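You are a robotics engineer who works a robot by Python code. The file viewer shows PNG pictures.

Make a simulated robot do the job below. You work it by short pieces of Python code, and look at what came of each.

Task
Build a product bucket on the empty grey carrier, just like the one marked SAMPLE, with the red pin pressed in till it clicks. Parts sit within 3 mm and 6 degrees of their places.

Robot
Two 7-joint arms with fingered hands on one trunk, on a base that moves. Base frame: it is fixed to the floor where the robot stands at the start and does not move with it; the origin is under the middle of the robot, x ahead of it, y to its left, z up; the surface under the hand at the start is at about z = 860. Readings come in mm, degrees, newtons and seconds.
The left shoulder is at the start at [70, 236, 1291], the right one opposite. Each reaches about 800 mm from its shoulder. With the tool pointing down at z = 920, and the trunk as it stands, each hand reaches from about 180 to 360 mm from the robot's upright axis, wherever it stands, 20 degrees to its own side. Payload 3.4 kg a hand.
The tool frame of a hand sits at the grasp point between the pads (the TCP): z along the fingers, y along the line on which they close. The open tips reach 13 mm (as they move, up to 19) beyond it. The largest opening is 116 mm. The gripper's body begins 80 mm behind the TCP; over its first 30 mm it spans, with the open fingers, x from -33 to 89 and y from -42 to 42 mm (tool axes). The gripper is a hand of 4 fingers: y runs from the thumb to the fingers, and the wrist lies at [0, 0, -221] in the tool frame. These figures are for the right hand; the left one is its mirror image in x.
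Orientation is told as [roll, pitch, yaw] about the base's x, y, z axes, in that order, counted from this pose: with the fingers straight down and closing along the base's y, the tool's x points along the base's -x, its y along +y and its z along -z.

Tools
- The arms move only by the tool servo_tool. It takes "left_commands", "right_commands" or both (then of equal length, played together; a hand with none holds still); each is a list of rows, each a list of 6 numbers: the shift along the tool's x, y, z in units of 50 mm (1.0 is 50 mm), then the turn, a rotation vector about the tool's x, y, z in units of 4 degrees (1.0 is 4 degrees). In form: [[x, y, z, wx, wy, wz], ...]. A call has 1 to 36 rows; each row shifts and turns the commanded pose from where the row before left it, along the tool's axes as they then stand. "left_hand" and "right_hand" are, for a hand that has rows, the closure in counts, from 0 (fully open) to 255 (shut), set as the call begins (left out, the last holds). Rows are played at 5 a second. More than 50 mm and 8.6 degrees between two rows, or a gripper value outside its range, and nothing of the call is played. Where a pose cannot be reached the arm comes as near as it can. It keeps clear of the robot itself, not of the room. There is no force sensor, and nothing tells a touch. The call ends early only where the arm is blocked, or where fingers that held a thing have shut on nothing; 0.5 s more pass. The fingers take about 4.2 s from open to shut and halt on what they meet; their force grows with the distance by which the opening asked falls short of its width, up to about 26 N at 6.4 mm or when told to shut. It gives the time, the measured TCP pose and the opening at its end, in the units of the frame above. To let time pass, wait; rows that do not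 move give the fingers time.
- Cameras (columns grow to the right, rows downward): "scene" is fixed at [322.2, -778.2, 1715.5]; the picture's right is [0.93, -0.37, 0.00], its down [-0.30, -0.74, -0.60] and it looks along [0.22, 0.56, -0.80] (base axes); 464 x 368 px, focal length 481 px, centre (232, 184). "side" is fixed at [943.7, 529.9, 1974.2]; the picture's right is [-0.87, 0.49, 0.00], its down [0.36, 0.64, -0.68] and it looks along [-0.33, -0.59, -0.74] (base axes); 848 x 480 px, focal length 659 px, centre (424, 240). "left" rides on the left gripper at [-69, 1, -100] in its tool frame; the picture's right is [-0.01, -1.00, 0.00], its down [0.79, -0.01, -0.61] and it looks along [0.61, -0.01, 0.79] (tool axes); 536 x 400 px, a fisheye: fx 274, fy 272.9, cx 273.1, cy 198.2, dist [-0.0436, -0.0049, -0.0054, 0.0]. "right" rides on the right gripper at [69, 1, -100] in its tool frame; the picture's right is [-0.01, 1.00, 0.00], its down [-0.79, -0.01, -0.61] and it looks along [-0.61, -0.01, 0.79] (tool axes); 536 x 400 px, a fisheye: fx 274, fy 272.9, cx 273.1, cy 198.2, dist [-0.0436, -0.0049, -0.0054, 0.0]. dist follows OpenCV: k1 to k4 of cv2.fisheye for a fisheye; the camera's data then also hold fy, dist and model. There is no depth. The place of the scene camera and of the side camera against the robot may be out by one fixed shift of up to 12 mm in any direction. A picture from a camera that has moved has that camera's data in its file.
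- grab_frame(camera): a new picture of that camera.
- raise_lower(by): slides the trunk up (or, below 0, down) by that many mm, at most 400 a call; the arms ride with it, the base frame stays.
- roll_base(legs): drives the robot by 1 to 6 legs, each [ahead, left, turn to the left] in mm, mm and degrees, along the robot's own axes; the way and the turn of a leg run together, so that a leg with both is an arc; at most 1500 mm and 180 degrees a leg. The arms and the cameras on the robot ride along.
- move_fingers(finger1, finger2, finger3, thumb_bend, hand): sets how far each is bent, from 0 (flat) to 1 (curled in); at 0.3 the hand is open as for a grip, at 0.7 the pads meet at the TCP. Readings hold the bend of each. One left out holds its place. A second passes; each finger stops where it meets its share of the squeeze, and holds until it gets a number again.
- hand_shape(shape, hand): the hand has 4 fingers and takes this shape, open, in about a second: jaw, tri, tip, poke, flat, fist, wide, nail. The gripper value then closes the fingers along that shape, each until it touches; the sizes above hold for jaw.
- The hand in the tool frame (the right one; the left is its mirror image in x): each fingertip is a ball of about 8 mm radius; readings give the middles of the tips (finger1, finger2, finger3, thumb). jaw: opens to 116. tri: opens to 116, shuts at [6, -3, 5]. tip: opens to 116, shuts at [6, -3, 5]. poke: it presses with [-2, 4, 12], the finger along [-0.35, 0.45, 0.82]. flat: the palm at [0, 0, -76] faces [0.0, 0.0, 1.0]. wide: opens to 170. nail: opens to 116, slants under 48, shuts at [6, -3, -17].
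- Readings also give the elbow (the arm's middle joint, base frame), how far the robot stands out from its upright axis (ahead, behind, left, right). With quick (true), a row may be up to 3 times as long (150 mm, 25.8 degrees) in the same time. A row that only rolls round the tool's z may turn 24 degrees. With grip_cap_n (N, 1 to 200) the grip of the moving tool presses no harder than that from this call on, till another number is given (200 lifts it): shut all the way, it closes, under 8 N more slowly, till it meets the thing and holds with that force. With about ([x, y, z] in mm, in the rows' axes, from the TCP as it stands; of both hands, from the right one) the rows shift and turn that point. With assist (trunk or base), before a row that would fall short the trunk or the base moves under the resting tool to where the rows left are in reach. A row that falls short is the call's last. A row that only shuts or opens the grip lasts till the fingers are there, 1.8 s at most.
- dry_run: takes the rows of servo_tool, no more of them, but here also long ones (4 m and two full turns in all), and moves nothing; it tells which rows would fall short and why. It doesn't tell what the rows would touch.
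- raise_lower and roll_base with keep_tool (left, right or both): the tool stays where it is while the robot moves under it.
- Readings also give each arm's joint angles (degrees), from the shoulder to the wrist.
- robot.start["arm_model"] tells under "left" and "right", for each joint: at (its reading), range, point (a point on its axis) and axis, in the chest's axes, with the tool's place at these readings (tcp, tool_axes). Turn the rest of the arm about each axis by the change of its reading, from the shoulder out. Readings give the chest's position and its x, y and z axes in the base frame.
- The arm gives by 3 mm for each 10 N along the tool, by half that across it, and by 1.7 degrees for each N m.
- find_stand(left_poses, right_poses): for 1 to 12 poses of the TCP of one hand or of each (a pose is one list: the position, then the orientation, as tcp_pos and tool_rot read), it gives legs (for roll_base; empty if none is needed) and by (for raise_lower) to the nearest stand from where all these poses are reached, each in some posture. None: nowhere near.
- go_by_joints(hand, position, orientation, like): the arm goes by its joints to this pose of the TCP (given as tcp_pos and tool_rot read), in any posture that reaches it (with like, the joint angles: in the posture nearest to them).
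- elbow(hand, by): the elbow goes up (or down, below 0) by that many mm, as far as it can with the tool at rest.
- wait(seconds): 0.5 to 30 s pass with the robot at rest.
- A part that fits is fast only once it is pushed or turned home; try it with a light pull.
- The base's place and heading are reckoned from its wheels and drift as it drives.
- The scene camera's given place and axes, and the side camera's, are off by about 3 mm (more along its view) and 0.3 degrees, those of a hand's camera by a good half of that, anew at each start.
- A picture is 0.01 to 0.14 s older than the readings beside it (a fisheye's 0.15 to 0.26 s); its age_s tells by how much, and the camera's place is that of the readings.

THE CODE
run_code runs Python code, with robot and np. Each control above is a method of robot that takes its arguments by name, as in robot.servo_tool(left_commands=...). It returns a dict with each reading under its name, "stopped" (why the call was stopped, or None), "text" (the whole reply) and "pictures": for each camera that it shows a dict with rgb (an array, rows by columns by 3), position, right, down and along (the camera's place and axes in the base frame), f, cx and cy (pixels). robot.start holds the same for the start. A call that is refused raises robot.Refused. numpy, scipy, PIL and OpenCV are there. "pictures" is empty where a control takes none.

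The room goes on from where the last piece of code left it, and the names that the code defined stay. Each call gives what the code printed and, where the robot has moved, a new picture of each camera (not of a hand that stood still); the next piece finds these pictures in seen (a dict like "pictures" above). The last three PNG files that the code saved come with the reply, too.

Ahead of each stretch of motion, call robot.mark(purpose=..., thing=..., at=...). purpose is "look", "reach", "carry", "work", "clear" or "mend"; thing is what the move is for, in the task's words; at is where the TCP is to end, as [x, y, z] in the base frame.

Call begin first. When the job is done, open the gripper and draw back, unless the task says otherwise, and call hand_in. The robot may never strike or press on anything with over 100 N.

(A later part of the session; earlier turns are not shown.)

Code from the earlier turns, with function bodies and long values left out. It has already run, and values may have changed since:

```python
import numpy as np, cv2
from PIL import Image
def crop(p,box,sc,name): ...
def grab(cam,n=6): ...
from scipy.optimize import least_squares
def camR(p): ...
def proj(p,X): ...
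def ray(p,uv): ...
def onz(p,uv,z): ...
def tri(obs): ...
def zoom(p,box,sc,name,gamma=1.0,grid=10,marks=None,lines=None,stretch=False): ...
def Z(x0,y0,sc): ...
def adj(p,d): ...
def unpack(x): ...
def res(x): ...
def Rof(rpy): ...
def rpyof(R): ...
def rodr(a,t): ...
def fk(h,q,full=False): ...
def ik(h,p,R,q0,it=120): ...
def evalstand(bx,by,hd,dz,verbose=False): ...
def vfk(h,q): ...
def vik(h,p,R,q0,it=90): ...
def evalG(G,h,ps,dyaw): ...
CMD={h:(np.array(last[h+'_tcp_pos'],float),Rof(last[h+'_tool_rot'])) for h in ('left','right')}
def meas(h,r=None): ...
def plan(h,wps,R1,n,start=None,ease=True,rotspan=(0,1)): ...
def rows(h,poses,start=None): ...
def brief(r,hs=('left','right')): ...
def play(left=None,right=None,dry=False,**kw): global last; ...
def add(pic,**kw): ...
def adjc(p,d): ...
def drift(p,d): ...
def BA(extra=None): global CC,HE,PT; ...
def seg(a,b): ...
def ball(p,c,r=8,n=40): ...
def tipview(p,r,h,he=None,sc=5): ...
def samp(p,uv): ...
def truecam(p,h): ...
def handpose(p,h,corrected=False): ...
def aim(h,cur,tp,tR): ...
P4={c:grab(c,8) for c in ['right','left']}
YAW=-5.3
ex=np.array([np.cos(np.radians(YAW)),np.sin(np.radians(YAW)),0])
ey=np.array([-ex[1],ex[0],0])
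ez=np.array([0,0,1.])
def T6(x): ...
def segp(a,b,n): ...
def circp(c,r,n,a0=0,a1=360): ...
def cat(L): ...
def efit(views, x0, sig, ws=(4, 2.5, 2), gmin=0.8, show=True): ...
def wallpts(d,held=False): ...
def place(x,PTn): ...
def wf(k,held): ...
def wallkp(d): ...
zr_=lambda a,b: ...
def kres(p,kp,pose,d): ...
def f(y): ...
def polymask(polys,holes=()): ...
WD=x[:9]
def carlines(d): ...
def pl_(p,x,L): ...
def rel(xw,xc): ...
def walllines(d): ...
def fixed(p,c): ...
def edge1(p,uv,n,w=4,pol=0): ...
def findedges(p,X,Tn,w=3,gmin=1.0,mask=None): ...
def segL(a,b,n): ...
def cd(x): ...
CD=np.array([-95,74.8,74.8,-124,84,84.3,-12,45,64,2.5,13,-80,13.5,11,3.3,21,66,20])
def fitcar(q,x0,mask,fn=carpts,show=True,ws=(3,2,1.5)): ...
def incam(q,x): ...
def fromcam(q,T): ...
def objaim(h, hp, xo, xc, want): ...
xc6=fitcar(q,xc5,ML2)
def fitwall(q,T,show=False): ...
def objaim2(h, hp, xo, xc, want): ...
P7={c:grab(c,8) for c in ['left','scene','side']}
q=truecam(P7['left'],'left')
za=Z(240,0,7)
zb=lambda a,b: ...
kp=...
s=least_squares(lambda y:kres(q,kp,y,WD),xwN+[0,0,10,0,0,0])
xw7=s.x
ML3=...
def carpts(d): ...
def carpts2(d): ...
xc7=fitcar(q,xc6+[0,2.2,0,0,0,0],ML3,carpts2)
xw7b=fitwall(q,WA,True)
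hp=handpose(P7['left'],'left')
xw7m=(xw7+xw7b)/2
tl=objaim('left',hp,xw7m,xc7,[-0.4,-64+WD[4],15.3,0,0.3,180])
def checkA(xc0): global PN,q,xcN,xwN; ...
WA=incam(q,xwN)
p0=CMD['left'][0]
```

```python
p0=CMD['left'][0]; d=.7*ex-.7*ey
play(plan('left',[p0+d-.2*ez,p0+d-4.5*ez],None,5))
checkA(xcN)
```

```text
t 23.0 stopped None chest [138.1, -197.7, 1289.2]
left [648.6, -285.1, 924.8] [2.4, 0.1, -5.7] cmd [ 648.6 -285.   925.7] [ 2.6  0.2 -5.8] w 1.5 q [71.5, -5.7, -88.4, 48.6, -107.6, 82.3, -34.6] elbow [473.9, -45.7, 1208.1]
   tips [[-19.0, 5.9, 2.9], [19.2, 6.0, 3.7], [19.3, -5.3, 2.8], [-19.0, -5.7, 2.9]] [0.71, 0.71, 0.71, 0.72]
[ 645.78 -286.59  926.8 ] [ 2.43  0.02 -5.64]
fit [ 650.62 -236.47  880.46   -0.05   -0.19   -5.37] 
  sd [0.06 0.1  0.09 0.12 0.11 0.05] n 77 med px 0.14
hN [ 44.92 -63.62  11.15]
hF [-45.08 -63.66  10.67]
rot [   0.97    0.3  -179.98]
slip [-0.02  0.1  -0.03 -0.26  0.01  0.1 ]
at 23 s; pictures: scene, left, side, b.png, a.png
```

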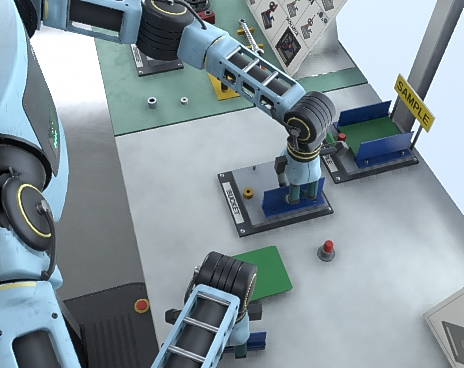

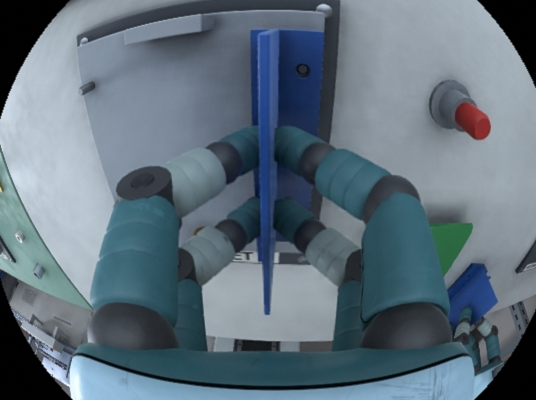

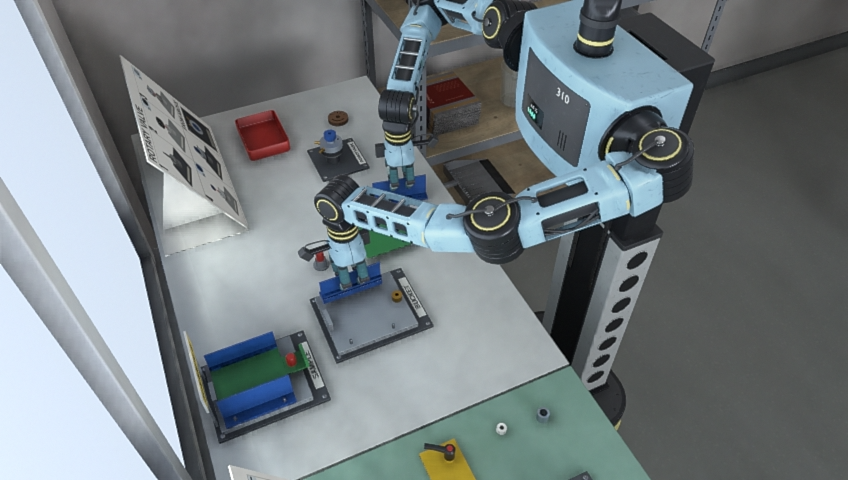

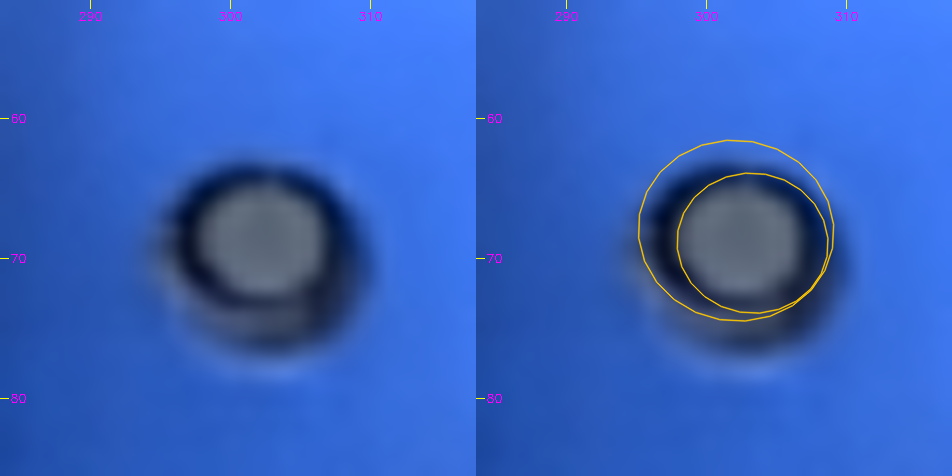

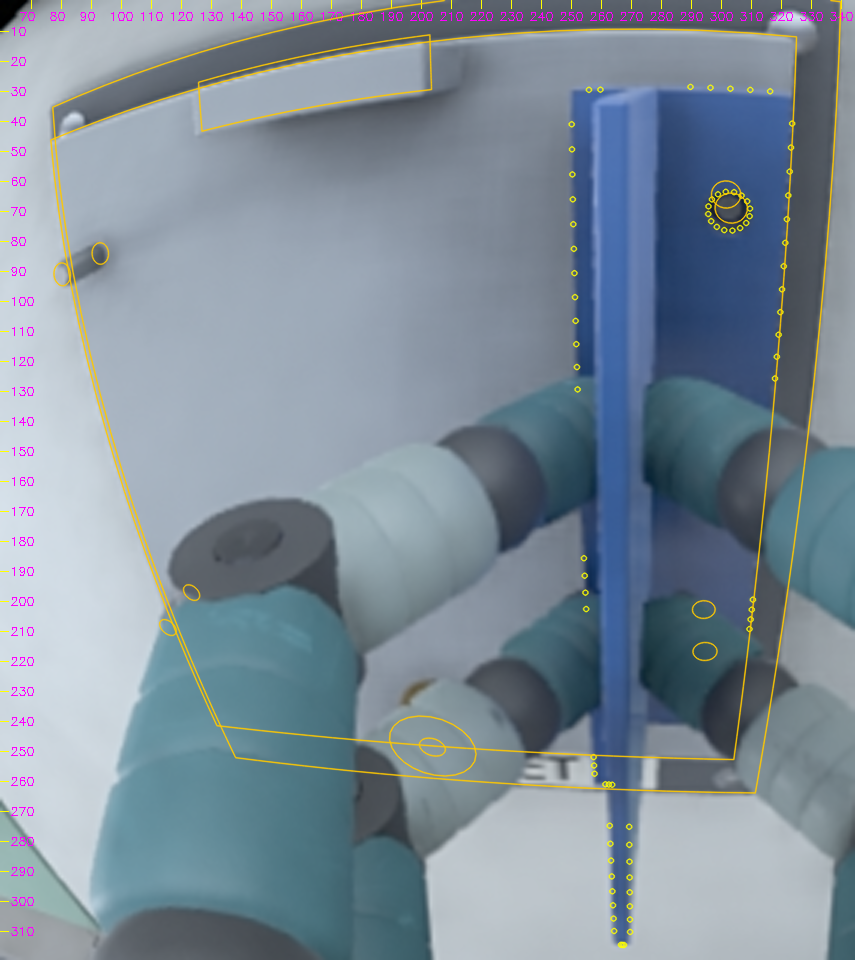

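```python
CD[8]=63.55
robot.mark(purpose="carry",thing="blue side wall onto the carrier's right pegs",at=[648,-285,914])
p0=CMD['left'][0]
play(plan('left',[p0-12.5*ez],None,5))
checkA(xcN)
```

```text
t 24.4 stopped None chest [135.4, -197.2, 1290.0]
left [648.7, -286.9, 916.1] [2.5, -0.2, -6.0] cmd [ 648.6 -285.   913.2] [ 2.6  0.2 -5.8] w 1.9 q [70.8, -7.1, -88.9, 45.7, -107.8, 81.1, -36.2] elbow [473.0, -50.5, 1203.3]
   tips [[-19.0, 5.9, 2.9], [19.2, 6.0, 3.7], [19.3, -5.3, 2.8], [-19.0, -5.7, 2.9]] [0.71, 0.71, 0.71, 0.72]
[ 647.51 -286.47  917.69] [ 2.6   0.   -6.08]
fit [ 651.9  -235.71  880.89   -0.14   -0.08   -5.36] 
  sd [0.05 0.06 0.09 0.09 0.1  0.04] n 96 med px 0.12
hN [ 45.79 -64.61   3.66]
hF [-44.17 -63.74   1.12]
rot [  0.45   1.62 179.45]
slip [ 0.51  0.01  1.21 -0.51  1.2  -0.02]
at 24 s; pictures: scene, left, side, b.png, a.png
```

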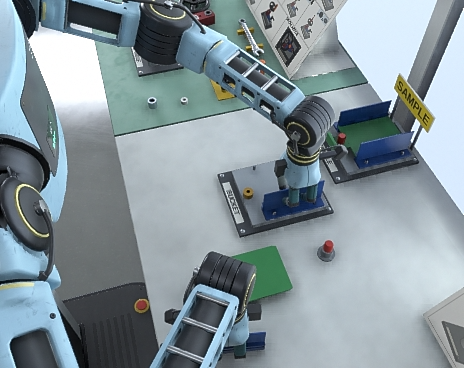

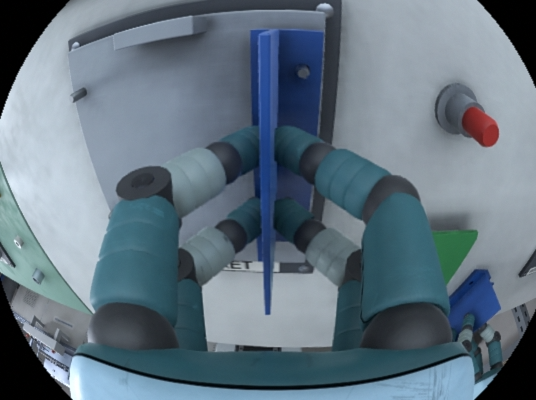

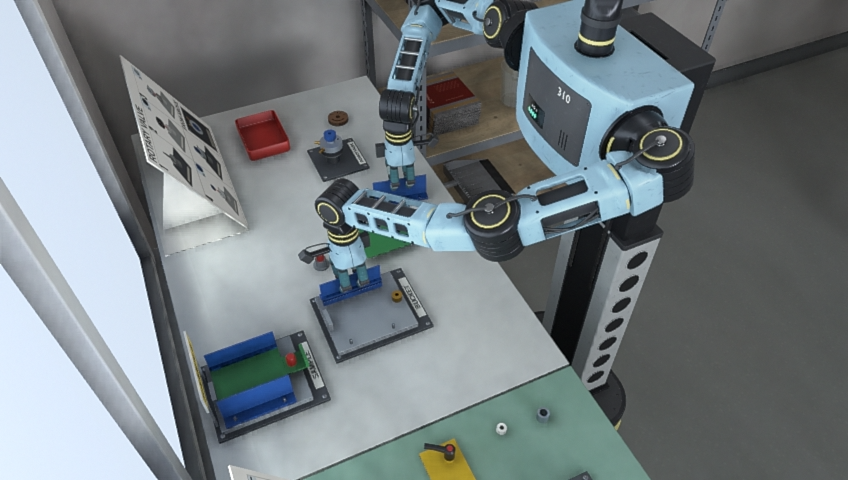

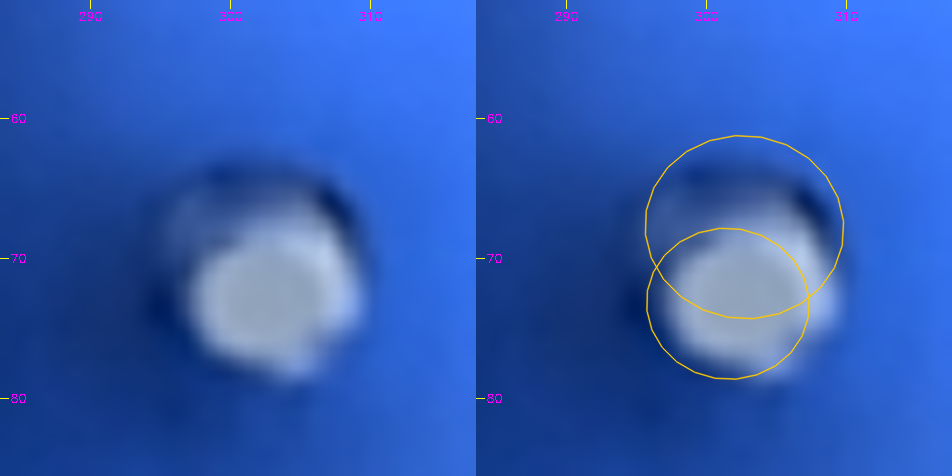

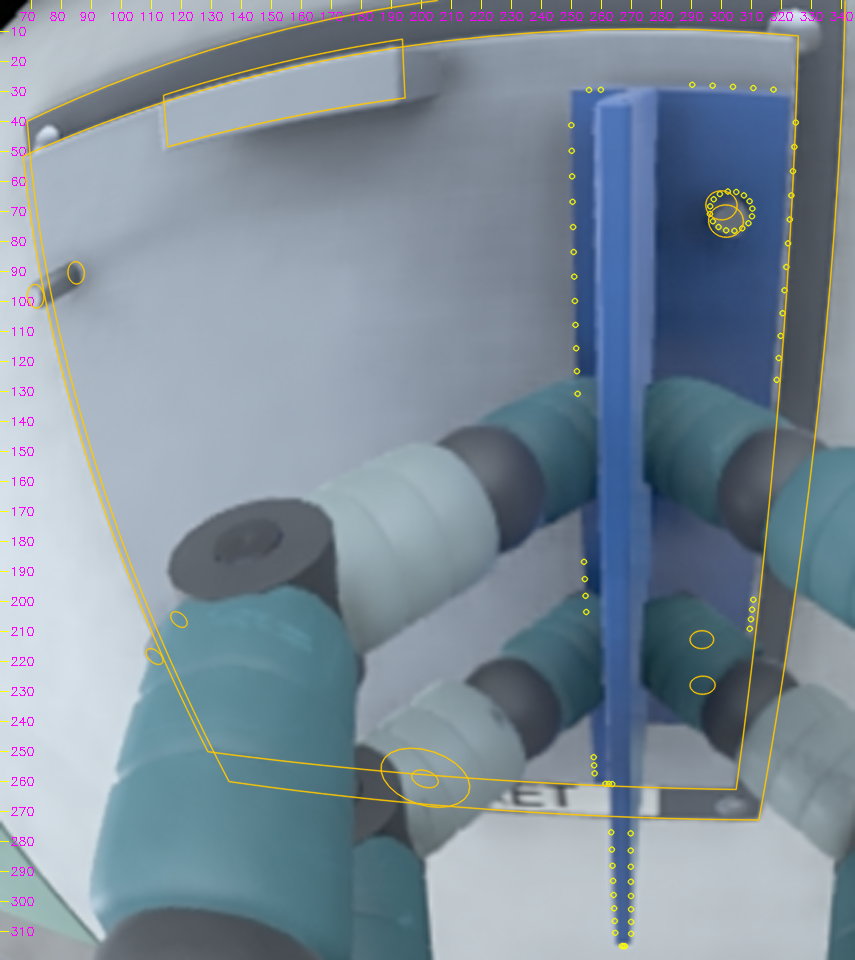

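```python
CD[10]=12; CD[8]=63.8
robot.mark(purpose="clear",thing="first blue side wall",at=[525,5,985])
p0=CMD['left'][0]
play(plan('left',[p0+4*ez],None,3),left_hand=205)
p0=CMD['left'][0]
pl=plan('left',[p0+[0,0,40],p0+[-8,25,72],[575,-120,995],[525,5,985]],[0,0,80],22,rotspan=(.17,1))
# right hand: wall B to 26 mm beside the left pegs, passing over the first wall
hpR=handpose(P4['right'],'right')
XC=np.array([651.0,-235.3,882,0,0,-5.3])
tgt=XC[:3]+(63.8-12.7-24)*ey+[0,0,47+30]
tr=aim('right',hpR,tgt,[0,0,YAW]); p1=CMD['right'][0]; print(tr[0])
pr=plan('right',[p1+[1,1,35],p1+[25,35,95],[550,-345,1018],tr[0]+[-14,-25,53],tr[0]+[0,0,28],tr[0]],tr[1],22,rotspan=(.1,.7))
pl=pl+[pl[-1]]*4; pr=[CMD['right']]*4+pr
print(min(np.linalg.norm(a[0]-b[0]) for a,b in zip(pl,pr)))
for a,b in zip(pl,pr): print(a[0],b[0],round((b[0]-tr[0])@ex),round((b[0]-tr[0])@ey+27.1))
r=play(pl,pr,dry=True)
```

```text
t 25.5 stopped None chest [137.2, -197.8, 1289.7]
left [648.5, -287.0, 917.7] [2.5, 0.2, -6.0] cmd [ 648.6 -285.   917.2] [ 2.6  0.2 -5.8] w 22.9 q [70.8, -6.9, -88.9, 46.3, -107.7, 81.4, -36.0] elbow [470.1, -50.4, 1202.2]
   tips [[-18.9, 20.0, 5.2], [19.2, 19.3, 4.9], [19.1, -19.1, 5.3], [-18.4, -19.7, 5.1]] [0.62, 0.63, 0.62, 0.62]
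[ 656.14 -212.19  957.09]
253.90552309172193
[ 648.63 -285.02  922.12] [ 413.93 -511.07  907.53] -214 -293
[ 648.63 -285.02  930.65] [ 413.93 -511.07  907.53] -214 -293
[ 648.63 -285.02  942.01] [ 413.93 -511.07  907.53] -214 -293
[ 648.63 -285.02  955.15] [ 413.93 -511.07  907.53] -214 -293
[ 647.26 -280.48  970.96] [ 413.97 -511.04  913.65] -214 -293
[ 642.87 -266.58  986.44] [ 414.19 -510.82  924.47] -213 -293
[ 637.38 -251.43  990.21] [ 414.75 -510.26  938.85] -213 -292
[ 629.83 -233.89  991.72] [ 416.88 -507.42  956.76] -211 -289
[ 620.27 -213.69  992.95] [ 423.46 -497.88  978.93] -205 -279
[ 609.32 -191.52  993.88] [ 433.68 -483.27  998.06] -196 -263
[ 597.74 -168.3   994.52] [ 445.58 -467.4  1005.07] -186 -246
[ 586.41 -145.03  994.87] [ 461.35 -447.95 1009.39] -172 -226
[ 576.18 -122.72  995.  ] [ 480.77 -425.01 1012.96] -155 -201
[ 567.19 -101.7   994.73] [ 502.6  -399.76 1015.64] -136 -174
[558.81 -81.59 993.84] [ 525.24 -373.74 1017.33] -115 -146
[551.12 -62.73 992.53] [ 546.95 -348.57 1017.99] -96 -119
[544.24 -45.45 990.98] [ 567.92 -324.68 1017.77] -77 -93
[538.26 -30.1  989.36] [ 589.42 -301.17 1016.9 ] -58 -68
[533.25 -17.04 987.83] [ 609.49 -278.9  1015.37] -40 -44
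[529.31  -6.6  986.53] [ 626.58 -258.61 1013.27] -25 -22
[526.53   0.86 985.55] [ 639.73 -240.86 1010.72] -14 -3
[525.   5. 985.] [ 650.12 -223.48 1002.65] -5 15
[525.   5. 985.] [ 655.98 -212.5   987.59] 0 27
[525.   5. 985.] [ 656.14 -212.19  974.62] 0 27
[525.   5. 985.] [ 656.14 -212.19  963.64] 0 27
[525.   5. 985.] [ 656.14 -212.19  957.09] 0 27
every row is in reach
left fingertips at the last pose, as now bent (base frame): [[509.0, 26.0, 980.0], [503.0, -11.0, 981.0], [541.0, -18.0, 980.0], [548.0, 19.0, 980.0]]
right fingertips at the last pose, as now bent (base frame): [[636.0, -203.0, 954.0], [674.0, -205.0, 954.0], [673.0, -218.0, 954.0], [635.0, -215.0, 954.0]]
{'left_commands': (np.float64(26.0), np.float64(6.7)), 'right_commands': (np.float64(34.5), np.float64(1.3))}
at 26 s; pictures: scene, left, side
```

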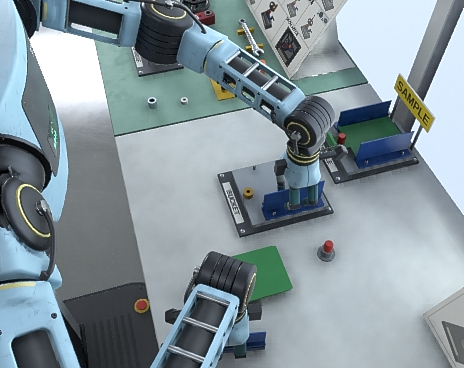

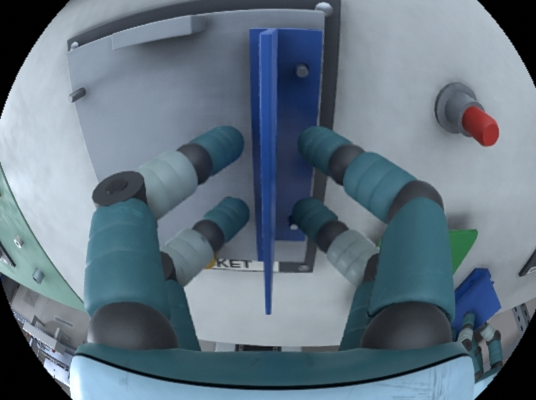

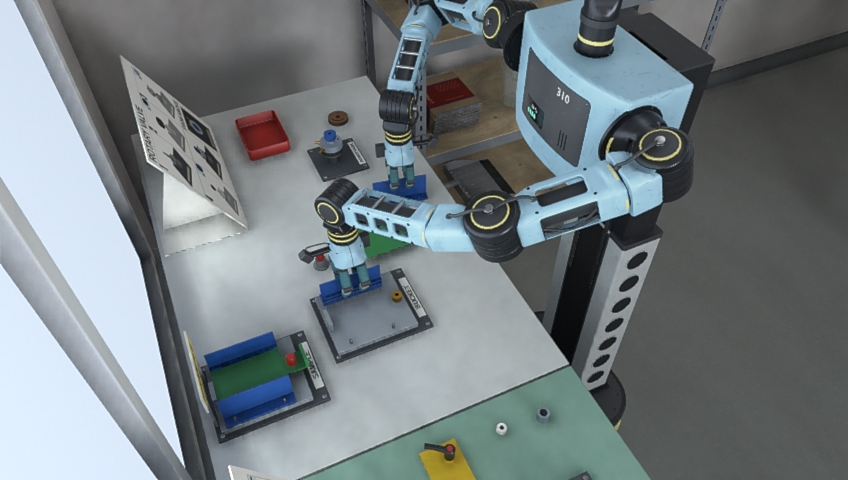

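```python
P8=grab('left',8)
robot.mark(purpose="carry",thing="second blue side wall onto the carrier's left pegs",at=[658,-186,928])
play(pl,pr,left_hand=0)
P9={c:grab(c,8) for c in ['right','left','scene','side']}
q=truecam(P9['right'],'right'); hp=handpose(P9['right'],'right'); print(hp[0],rpyof(hp[1]))
zoom(q,(110,0,370,300),4,'a.png',.7,lines=pl_(q,XC,carlines(CD)))
a=zoom(q,(240,10,350,110),7,None,.6); b=zoom(q,(240,210,310,310),7,None,.6)
Image.fromarray(np.hstack([a,b])).save('b.png')
```

```text
t 32.0 stopped None chest [138.3, -193.9, 1291.0]
left [524.8, 3.6, 983.9] [-0.1, 0.2, 79.9] cmd [525.   5. 985.] [ 0.  0. 80.] w 115.6 q [62.6, 67.8, -77.5, 127.5, -106.2, 85.6, 54.4] elbow [366.8, 261.6, 1234.4]
   tips [[-19.3, 67.2, 4.7], [18.7, 65.7, 4.8], [19.1, -66.2, 5.5], [-18.8, -65.7, 4.7]] [0.3, 0.3, 0.3, 0.29]
right [654.8, -209.2, 958.0] [-0.5, -0.1, -5.4] cmd [ 656.1 -212.2  957.1] [-0.3 -0.1 -5.3] w 0.0 q [64.4, -2.1, -69.9, 57.8, -123.0, 92.6, 144.5] elbow [433.6, -423.9, 1183.6]
   tips [[19.4, 6.3, 4.1], [-19.5, 6.5, 3.6], [-19.2, -6.5, 4.8], [19.0, -5.3, 4.9]] [0.71, 0.71, 0.71, 0.71]
[ 652.19 -209.68  958.54] [-0.3  -0.06 -5.23]
at 32 s; pictures: scene, right, left, side, a.png, b.png
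```

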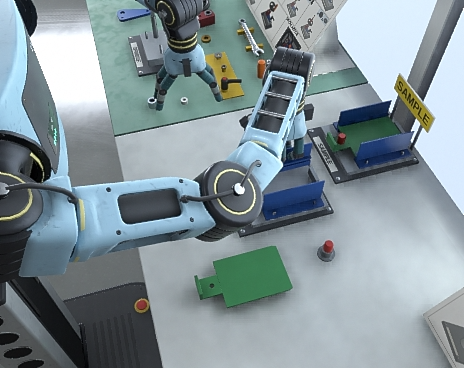

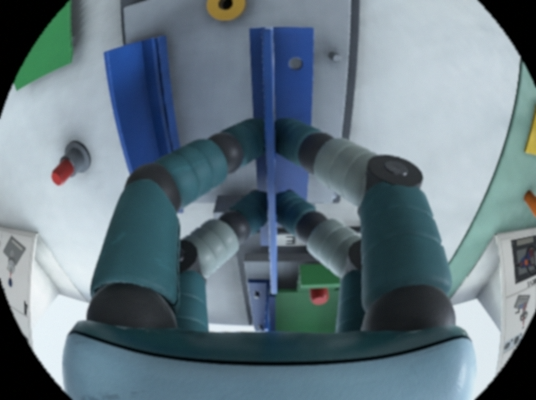

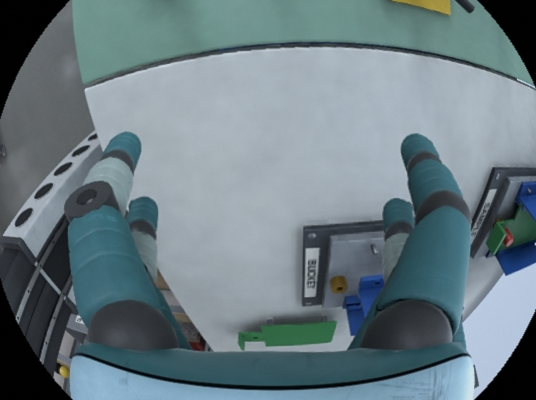

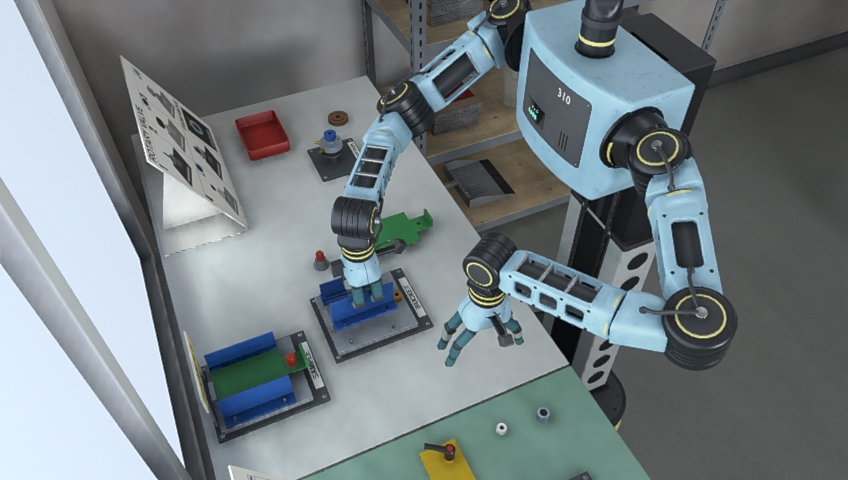

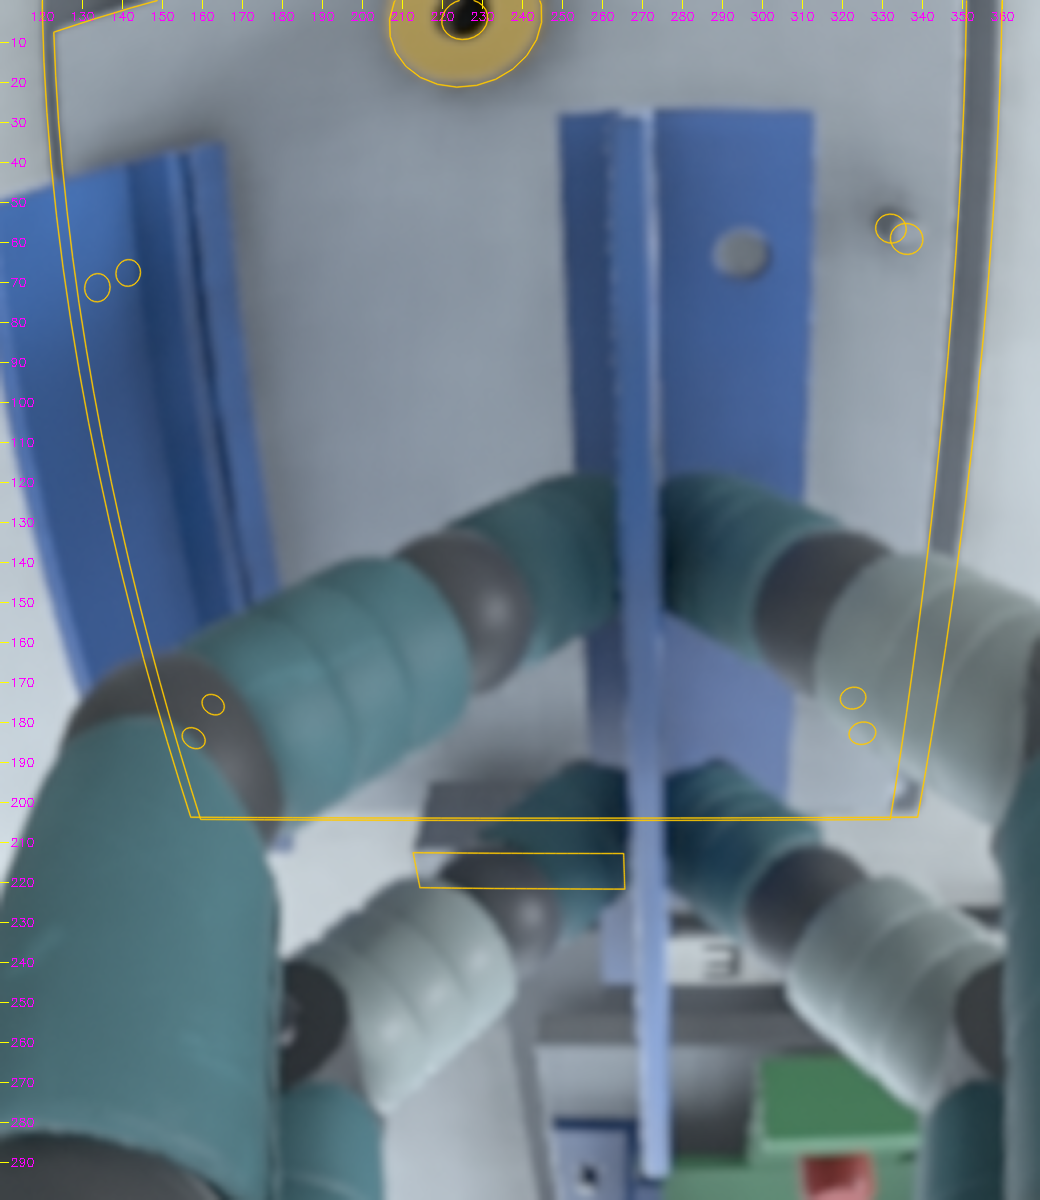

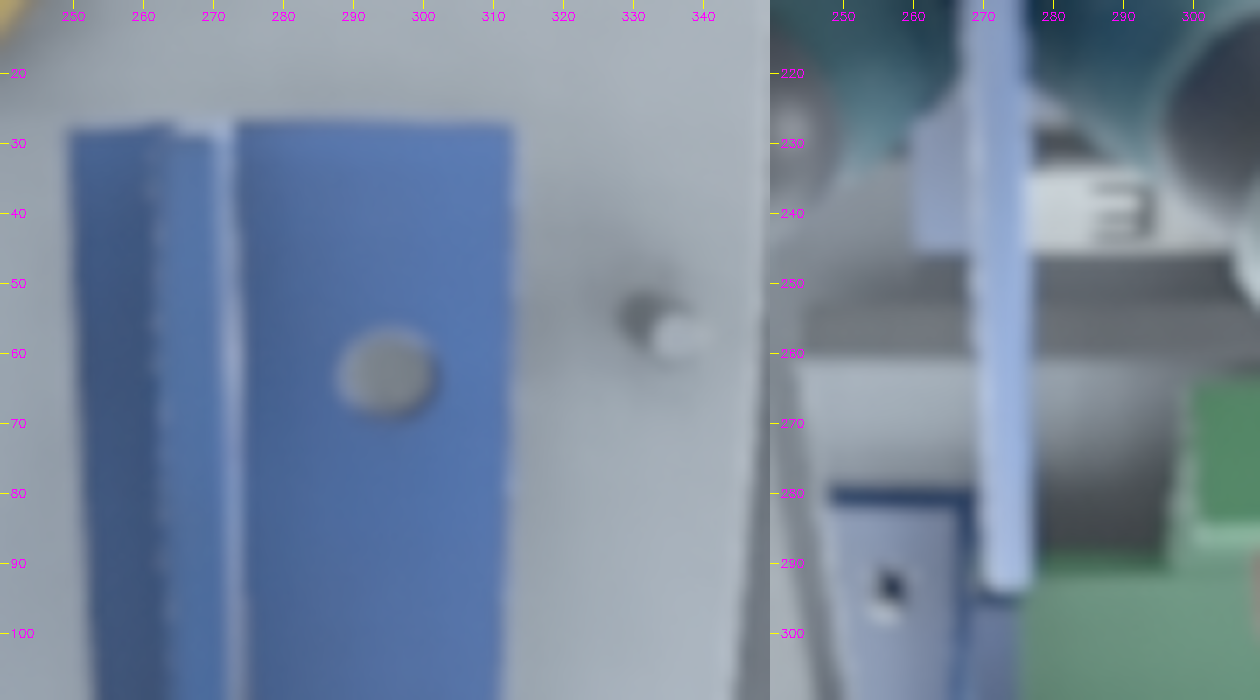

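```python
za=Z(240,10,7); zb=lambda a,b:Z(240,210,7)(a-770,b)
kp=dict(hN=za(389,375),fN=za(516,125),rN=za(66,129),rF=zb(914,251),tFa=zb(981,593),tFb=zb(1033,593))
x0=np.r_[hp[0]-[0,0,47],0,0,-5.3]
s=least_squares(lambda y:kres(q,kp,y,WD),x0); print(s.x,s.fun); xw9=s.x
MR=polymask([[(246,24),(316,24),(313,122),(335,132),(352,134),(380,150),(425,158),(450,300),(480,335),(480,400),(60,400),(60,335),(88,270),(122,168),(160,150),(236,118),(249,116)]])
def carptsR(d):
    xf,xr,hw,bxf,bxr,bhw,bz=d[:7]
    return cat([segL([xr-8,hw,0],[xf+3,hw,0],50),segL([bxf+3,bhw,bz],[bxr-3,bhw,bz],50),segL([xf,hw-3,0],[xf,-hw+3,0],50),segL([xf+3,-hw,0],[-72,-hw,0],5),circp([d[11],0,d[12]],d[13],36)])
xc9=fitcar(q,XC,MR,carptsR)
P_,R=T6(xc9)
for uv,zz in [(za(647,319),0),(za(680,337),12)]:
    o,d=ray(q,uv); o=R.T@(o-P_); d=R.T@d; print('peg',o+d*(zz-o[2])/d[2])
rel(xw9,xc9)
xw9b=efit([(q,lambda x:place(x,wallpts(WD,True)),None)],xw9,[1,1,1,1,1,1],ws=(2,1.5)); rel(xw9b,xc9)
q4=truecam(P4['right'],'right'); x4=efit([(q4,lambda x:place(x,wallpts(WD,True)),None)],fromcam(q4,incam(q,xw9b)),[1,1,1,1,1,1],ws=(2.5,1.5))
zoom(q,(110,0,370,300),4,'a.png',.7,lines=pl_(q,xc9,carlines(CD)),marks=proj(q,place(xw9b,wallpts(WD,True))[0]))
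zoom(q,(95,25,190,165),8,'b.png',.6)
zoom(P9['left'],(230,300,345,360),10,'c.png',.6)
```

```text
[ 653.65 -210.3   913.03   -0.74    0.1    -4.94] [ 0.04  0.21  0.07 -0.07 -0.11 -0.15 -0.04  0.23  1.25 -0.08 -1.21 -0.15]
fit [ 650.28 -235.33  881.38   -0.02    0.01   -5.17] 
  sd [0.07 0.1  0.25 0.09 0.15 0.07] n 81 med px 0.15
peg [-45.08  63.93   0.  ]
peg [-45.06  64.42  12.  ]
hN [-43.95  37.73  31.57]
hF [46.05 38.08 31.43]
rot [-0.72  0.09  0.22]
fit [ 653.75 -210.08  912.27   -0.59   -0.77   -4.73] 
  sd [0.09 0.06 0.18 0.13 0.25 0.05] n 77 med px 0.21
hN [-43.91  37.78  30.16]
hF [46.08 38.47 31.39]
rot [-0.57 -0.79  0.44]
fit [ 412.66 -507.48  862.49   -0.23    0.06  -17.03] 
  sd [0.08 0.05 0.16 0.11 0.2  0.05] n 80 med px 0.19
at 32 s; pictures: a.png, b.png, c.png
```

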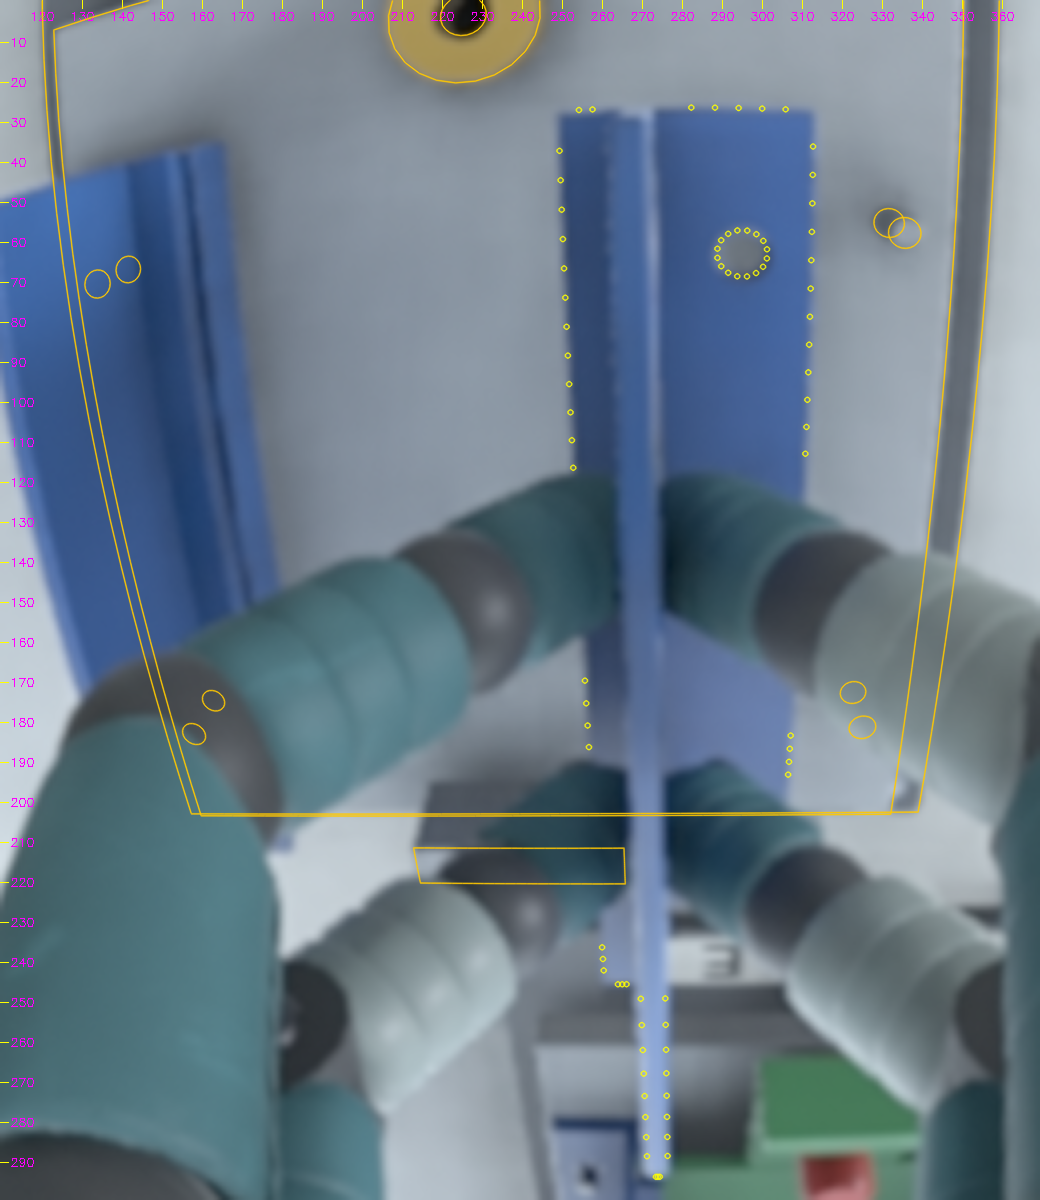

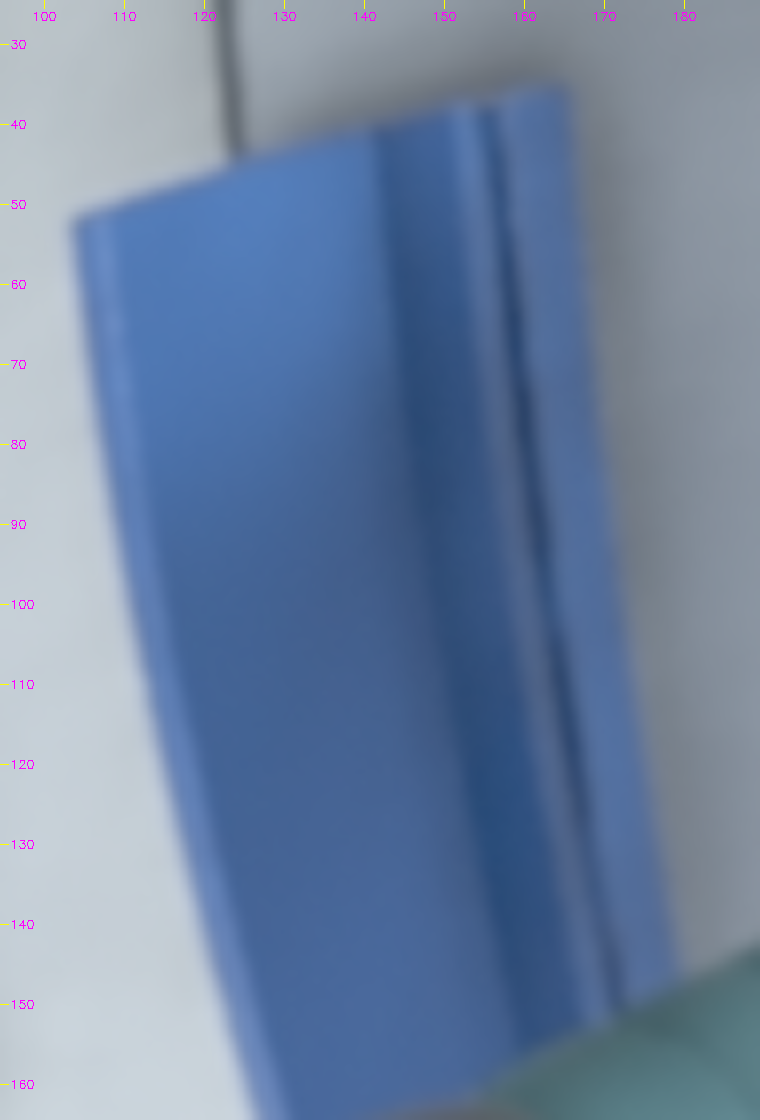

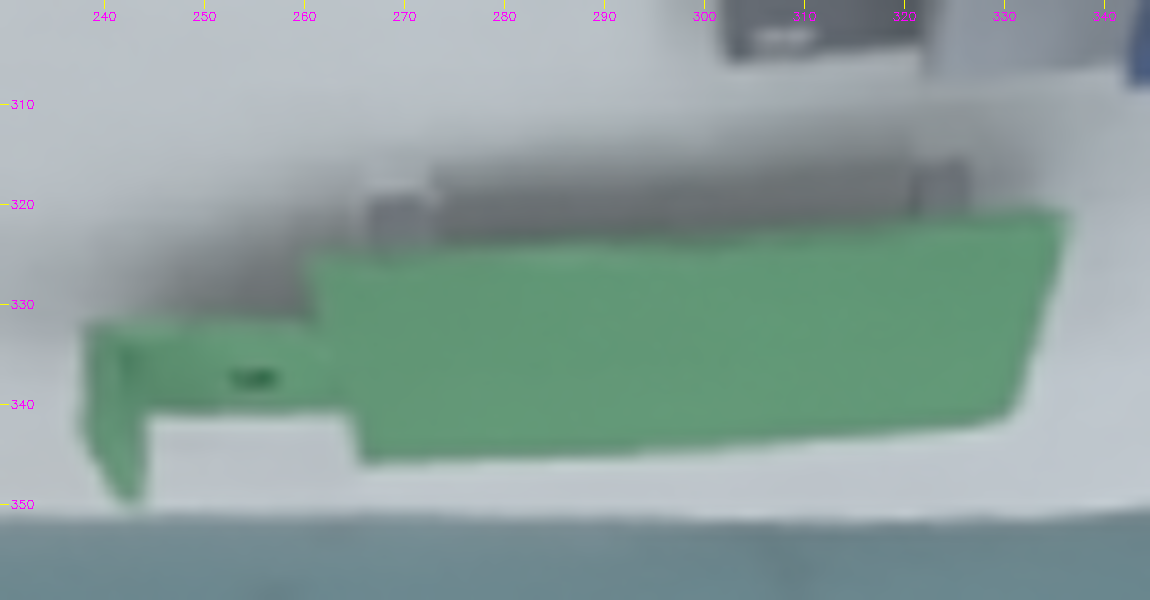

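```python
def wallptsB(d):
    t,H,wf,tf,yh,r,wr,zr,l=d
    return cat([segp([-l+3,wf,tf],[-15,wf,tf],12),segp([-l+3,-wr,zr],[-20,-wr,zr],12),segp([-l,5,tf],[-l,wf-2,tf],5),segp([-l,-wr+1.5,zr],[-l,-4,zr],2),segp([l,-wr+1.8,zr],[l,-4.5,zr],3),segp([l,-.4,H],[l,.4,H],3),
       circp([-45,yh,tf],3.3,16),segp([55,-wr,zr],[l-2,-wr,zr],4),segp([26,wf,tf],[38,wf,tf],8),segp([6,-wr,zr],[20,-wr,zr],6)])
xwB=efit([(q,lambda x:place(x,wallptsB(WD)),None)],(xw9+xw9b)/2,[1,1,.3,.1,.3,1],ws=(2,1.5)); rel(xwB,xc9)
WB=incam(q,xwB); CD[8]=64
tr=objaim('right',hp,xwB,xc9,[0,64-WD[4]-.3,15.5,0,0,0]); print(tr[0],rpyof(tr[1]))
play(right=plan('right',[tr[0]+[0,-6,7],tr[0]],tr[1],6))
def checkB(xc0):
    global q,xcN,xwN,PN,hp
    PN=grab('right',8); q=truecam(PN,'right'); hp=handpose(PN,'right'); print(hp[0],rpyof(hp[1]))
    xcN=fitcar(q,xc0,MR,carptsR,ws=(6,3,1.5)); xwN=efit([(q,lambda x:place(x,wallptsB(WD)),None)],fromcam(q,WB),[.5,.5,.3,.1,.2,.5],ws=(2,1.5),show=False); rel(xwN,xcN); print('slip',xwN-fromcam(q,WB))
    hb=[np.vstack([circp([-45,WD[4],zz],3.3,24)[0]]*2)[:25] for zz in (0,WD[3])]
    a=zoom(q,(278,46,312,80),14,None,1,stretch=True);b=zoom(q,(278,46,312,80),14,None,1,stretch=True,lines=pl_(q,xcN,carlines(CD))[6:7]+pl_(q,xwN,hb[:1]))
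    Image.fromarray(np.hstack([a,b])).save('b.png')
    zoom(q,(60,0,345,320),3,'a.png',.7,lines=pl_(q,xcN,carlines(CD)),marks=proj(q,place(xwN,wallptsB(WD))[0]))
checkB(xc9)
```

```text
fit [ 653.76 -210.08  912.45   -0.67   -0.44   -4.72] 
  sd [0.08 0.04 0.14 0.09 0.19 0.05] n 70 med px 0.15
hN [-43.91  37.78  30.58]
hF [46.09 38.49 31.29]
rot [-0.65 -0.45  0.45]
[ 657.57 -187.18  941.51] [ 0.34  0.39 -5.75]
t 34.3 stopped None chest [138.3, -193.7, 1291.0]
right [655.9, -185.2, 940.9] [0.3, 0.3, -5.4] cmd [ 657.6 -187.2  941.5] [ 0.3  0.4 -5.8] w 0.0 q [64.3, -7.6, -70.8, 49.8, -123.4, 89.3, 143.3] elbow [433.2, -397.0, 1181.2]
   tips [[19.4, 6.3, 4.1], [-19.5, 6.5, 3.6], [-19.2, -6.5, 4.8], [19.0, -5.3, 4.9]] [0.71, 0.71, 0.71, 0.71]
[ 653.57 -185.62  943.52] [ 0.24  0.46 -5.35]
fit [ 650.7  -236.78  881.57    0.78    0.01   -5.45] 
  sd [0.06 0.11 0.26 0.12 0.15 0.08] n 70 med px 0.11
hN [-45.92  64.2   16.25]
hF [44.06 65.05 14.81]
rot [-0.3   0.91  0.54]
slip [ 0.06  0.32  0.44  0.62  0.83 -0.06]
at 34 s; pictures: scene, right, side, b.png, a.png
```

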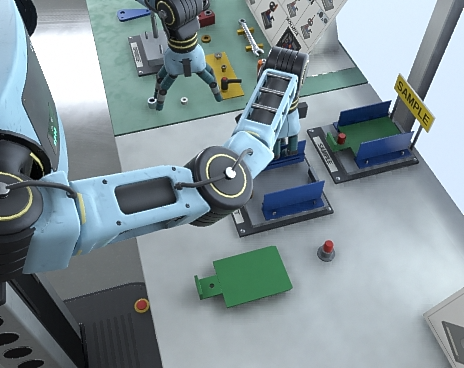

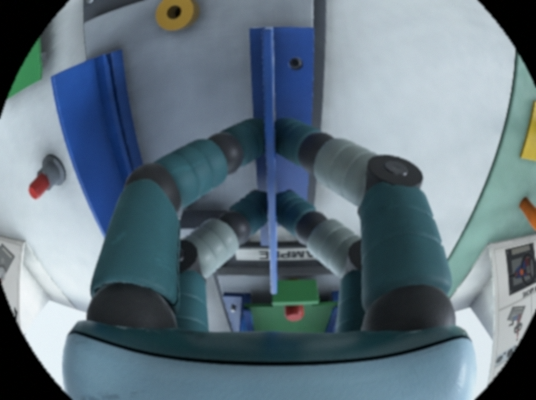

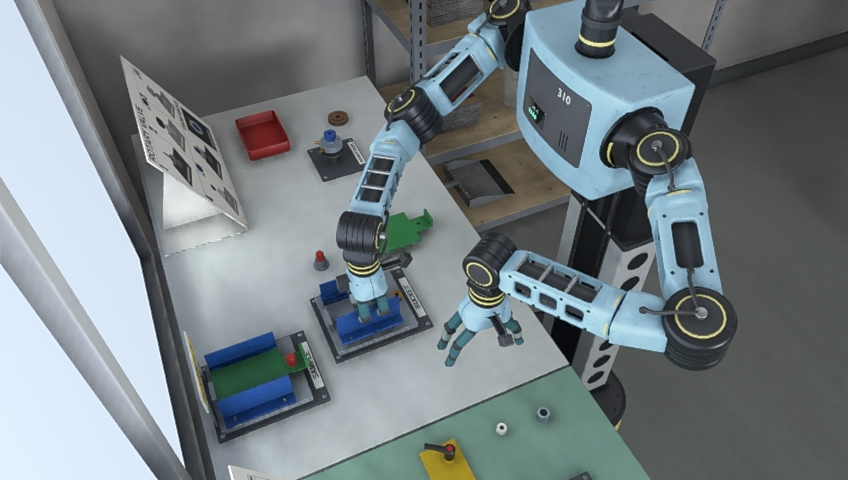

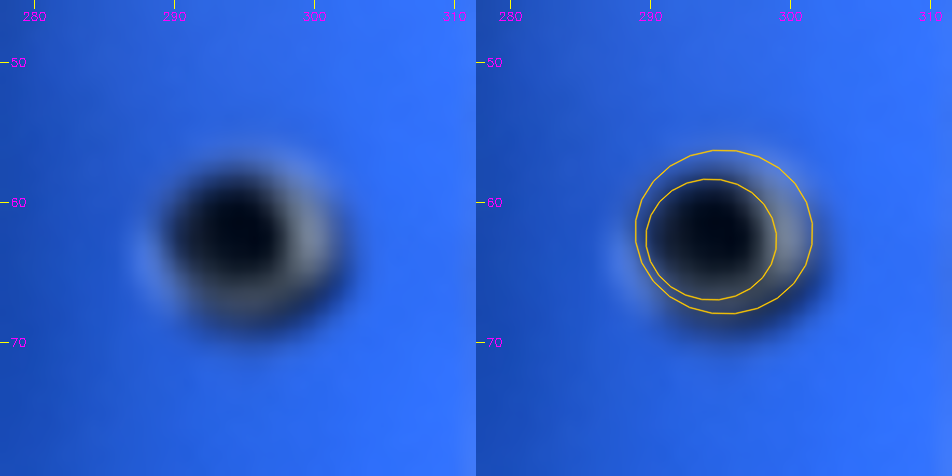

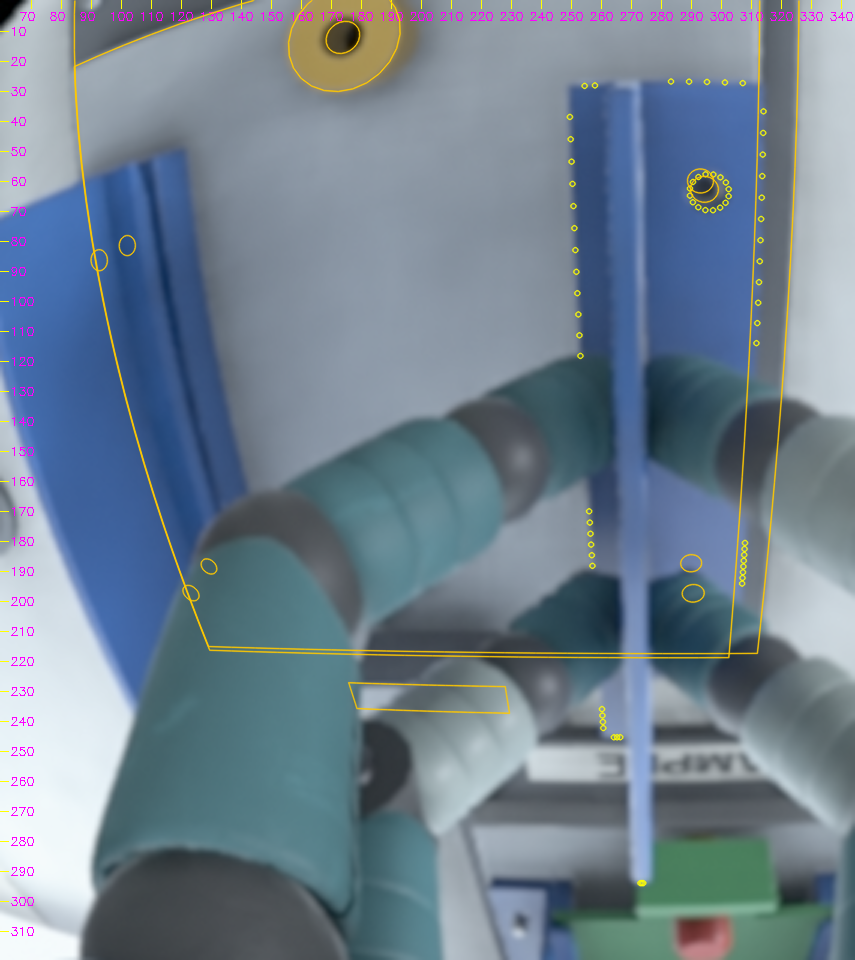

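```python
P10=PN
def carptsR(d):
    xf,xr,hw,bxf,bxr,bhw,bz=d[:7]
    return cat([segL([xr-8,hw,0],[xf+3,hw,0],50),segL([bxf+3,bhw,bz],[bxr-3,bhw,bz],70),segL([xf,hw-3,0],[xf,-hw+3,0],50),circp([d[11],0,d[12]],d[13],26,150,400)])
MR2=MR.copy(); MR2[182:203,311:319]=0
xc10=fitcar(q,xc9,MR2,carptsR,ws=(4,2,1.5)); xw10=fromcam(q,WB); rel(xw10,xc10)
xc9b=fitcar(truecam(P9['right'],'right'),xc9,MR,carptsR)
# first wall's inner bottom edge and sample as extra yaw checks
for qq,xc in ((truecam(P9['right'],'right'),xc9b),(q,xc10)):
    P_,R=T6(xc)
    fn=lambda x:place(xc,segL([-62,x[0]-62*x[1]/57.3,0],[5,x[0]+5*x[1]/57.3,0],20))
    efit([(qq,fn,MR)],[-43,0],[2,1],ws=(3,2))
    fn=lambda x:place(xc,segp([-62,x[0]-62*x[1]/57.3,61.6],[-5,x[0]-5*x[1]/57.3,61.6],20))
    efit([(qq,fn,MR)],[-52.7,0],[2,1],ws=(3,2))
q8=truecam(P8,'left'); xc8=fitcar(q8,xc7,ML3,carpts2,ws=(5,3,1.5)); xw8=efit([(q8,lambda x:place(x,wallptsB(WD)),None)],np.r_[xc8[:3]-51.3*ey,0,0,174.7],[1,1,.3,.1,.2,1],ws=(3,2,1.5)); rel(xw8,xc8)
a=zoom(P9['right'],(240,15,330,300),4,None,.7);b=zoom(P10,(240,15,330,300),4,None,.7,lines=pl_(q,xc10,carlines(CD)));c=zoom(P10,(240,15,330,300),4,None,.7,marks=proj(q,place(xw10,wallptsB(WD))[0]))
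Image.fromarray(np.hstack([a,b,c])).save('a.png')
```

```text
fit [ 650.8  -236.49  882.41   -0.01   -0.02   -5.32] 
  sd [0.06 0.08 0.28 0.14 0.15 0.05] n 75 med px 0.09
hN [-45.89  63.4   15.08]
hF [44.11 64.15 14.93]
rot [-0.12  0.1   0.48]
fit [ 650.3  -235.32  882.2    -0.52    0.04   -5.15] 
  sd [0.08 0.1  0.41 0.21 0.16 0.07] n 83 med px 0.10
fit [-43.26  -0.74] 
  sd [0.1  0.16] n 20 med px 0.08
fit [-52.72  -0.62] 
  sd [0.1  0.15] n 20 med px 0.02
fit [-43.61  -0.55] 
  sd [0.1  0.17] n 20 med px 0.04
fit [-52.73  -0.38] 
  sd [0.13 0.2 ] n 20 med px 0.05
fit [ 650.64 -235.39  881.21   -0.1    -0.32   -5.27] 
  sd [0.05 0.08 0.09 0.12 0.12 0.04] n 78 med px 0.12
fit [ 645.61 -287.27  881.99    2.35    0.07  174.35] 
  sd [0.11 0.09 0.21 0.3  0.19 0.05] n 60 med px 0.24
hN [ 44.68 -65.09   1.  ]
hF [-45.32 -64.5    1.39]
rot [  2.25  -0.25 179.62]
at 34 s; pictures: a.png
```

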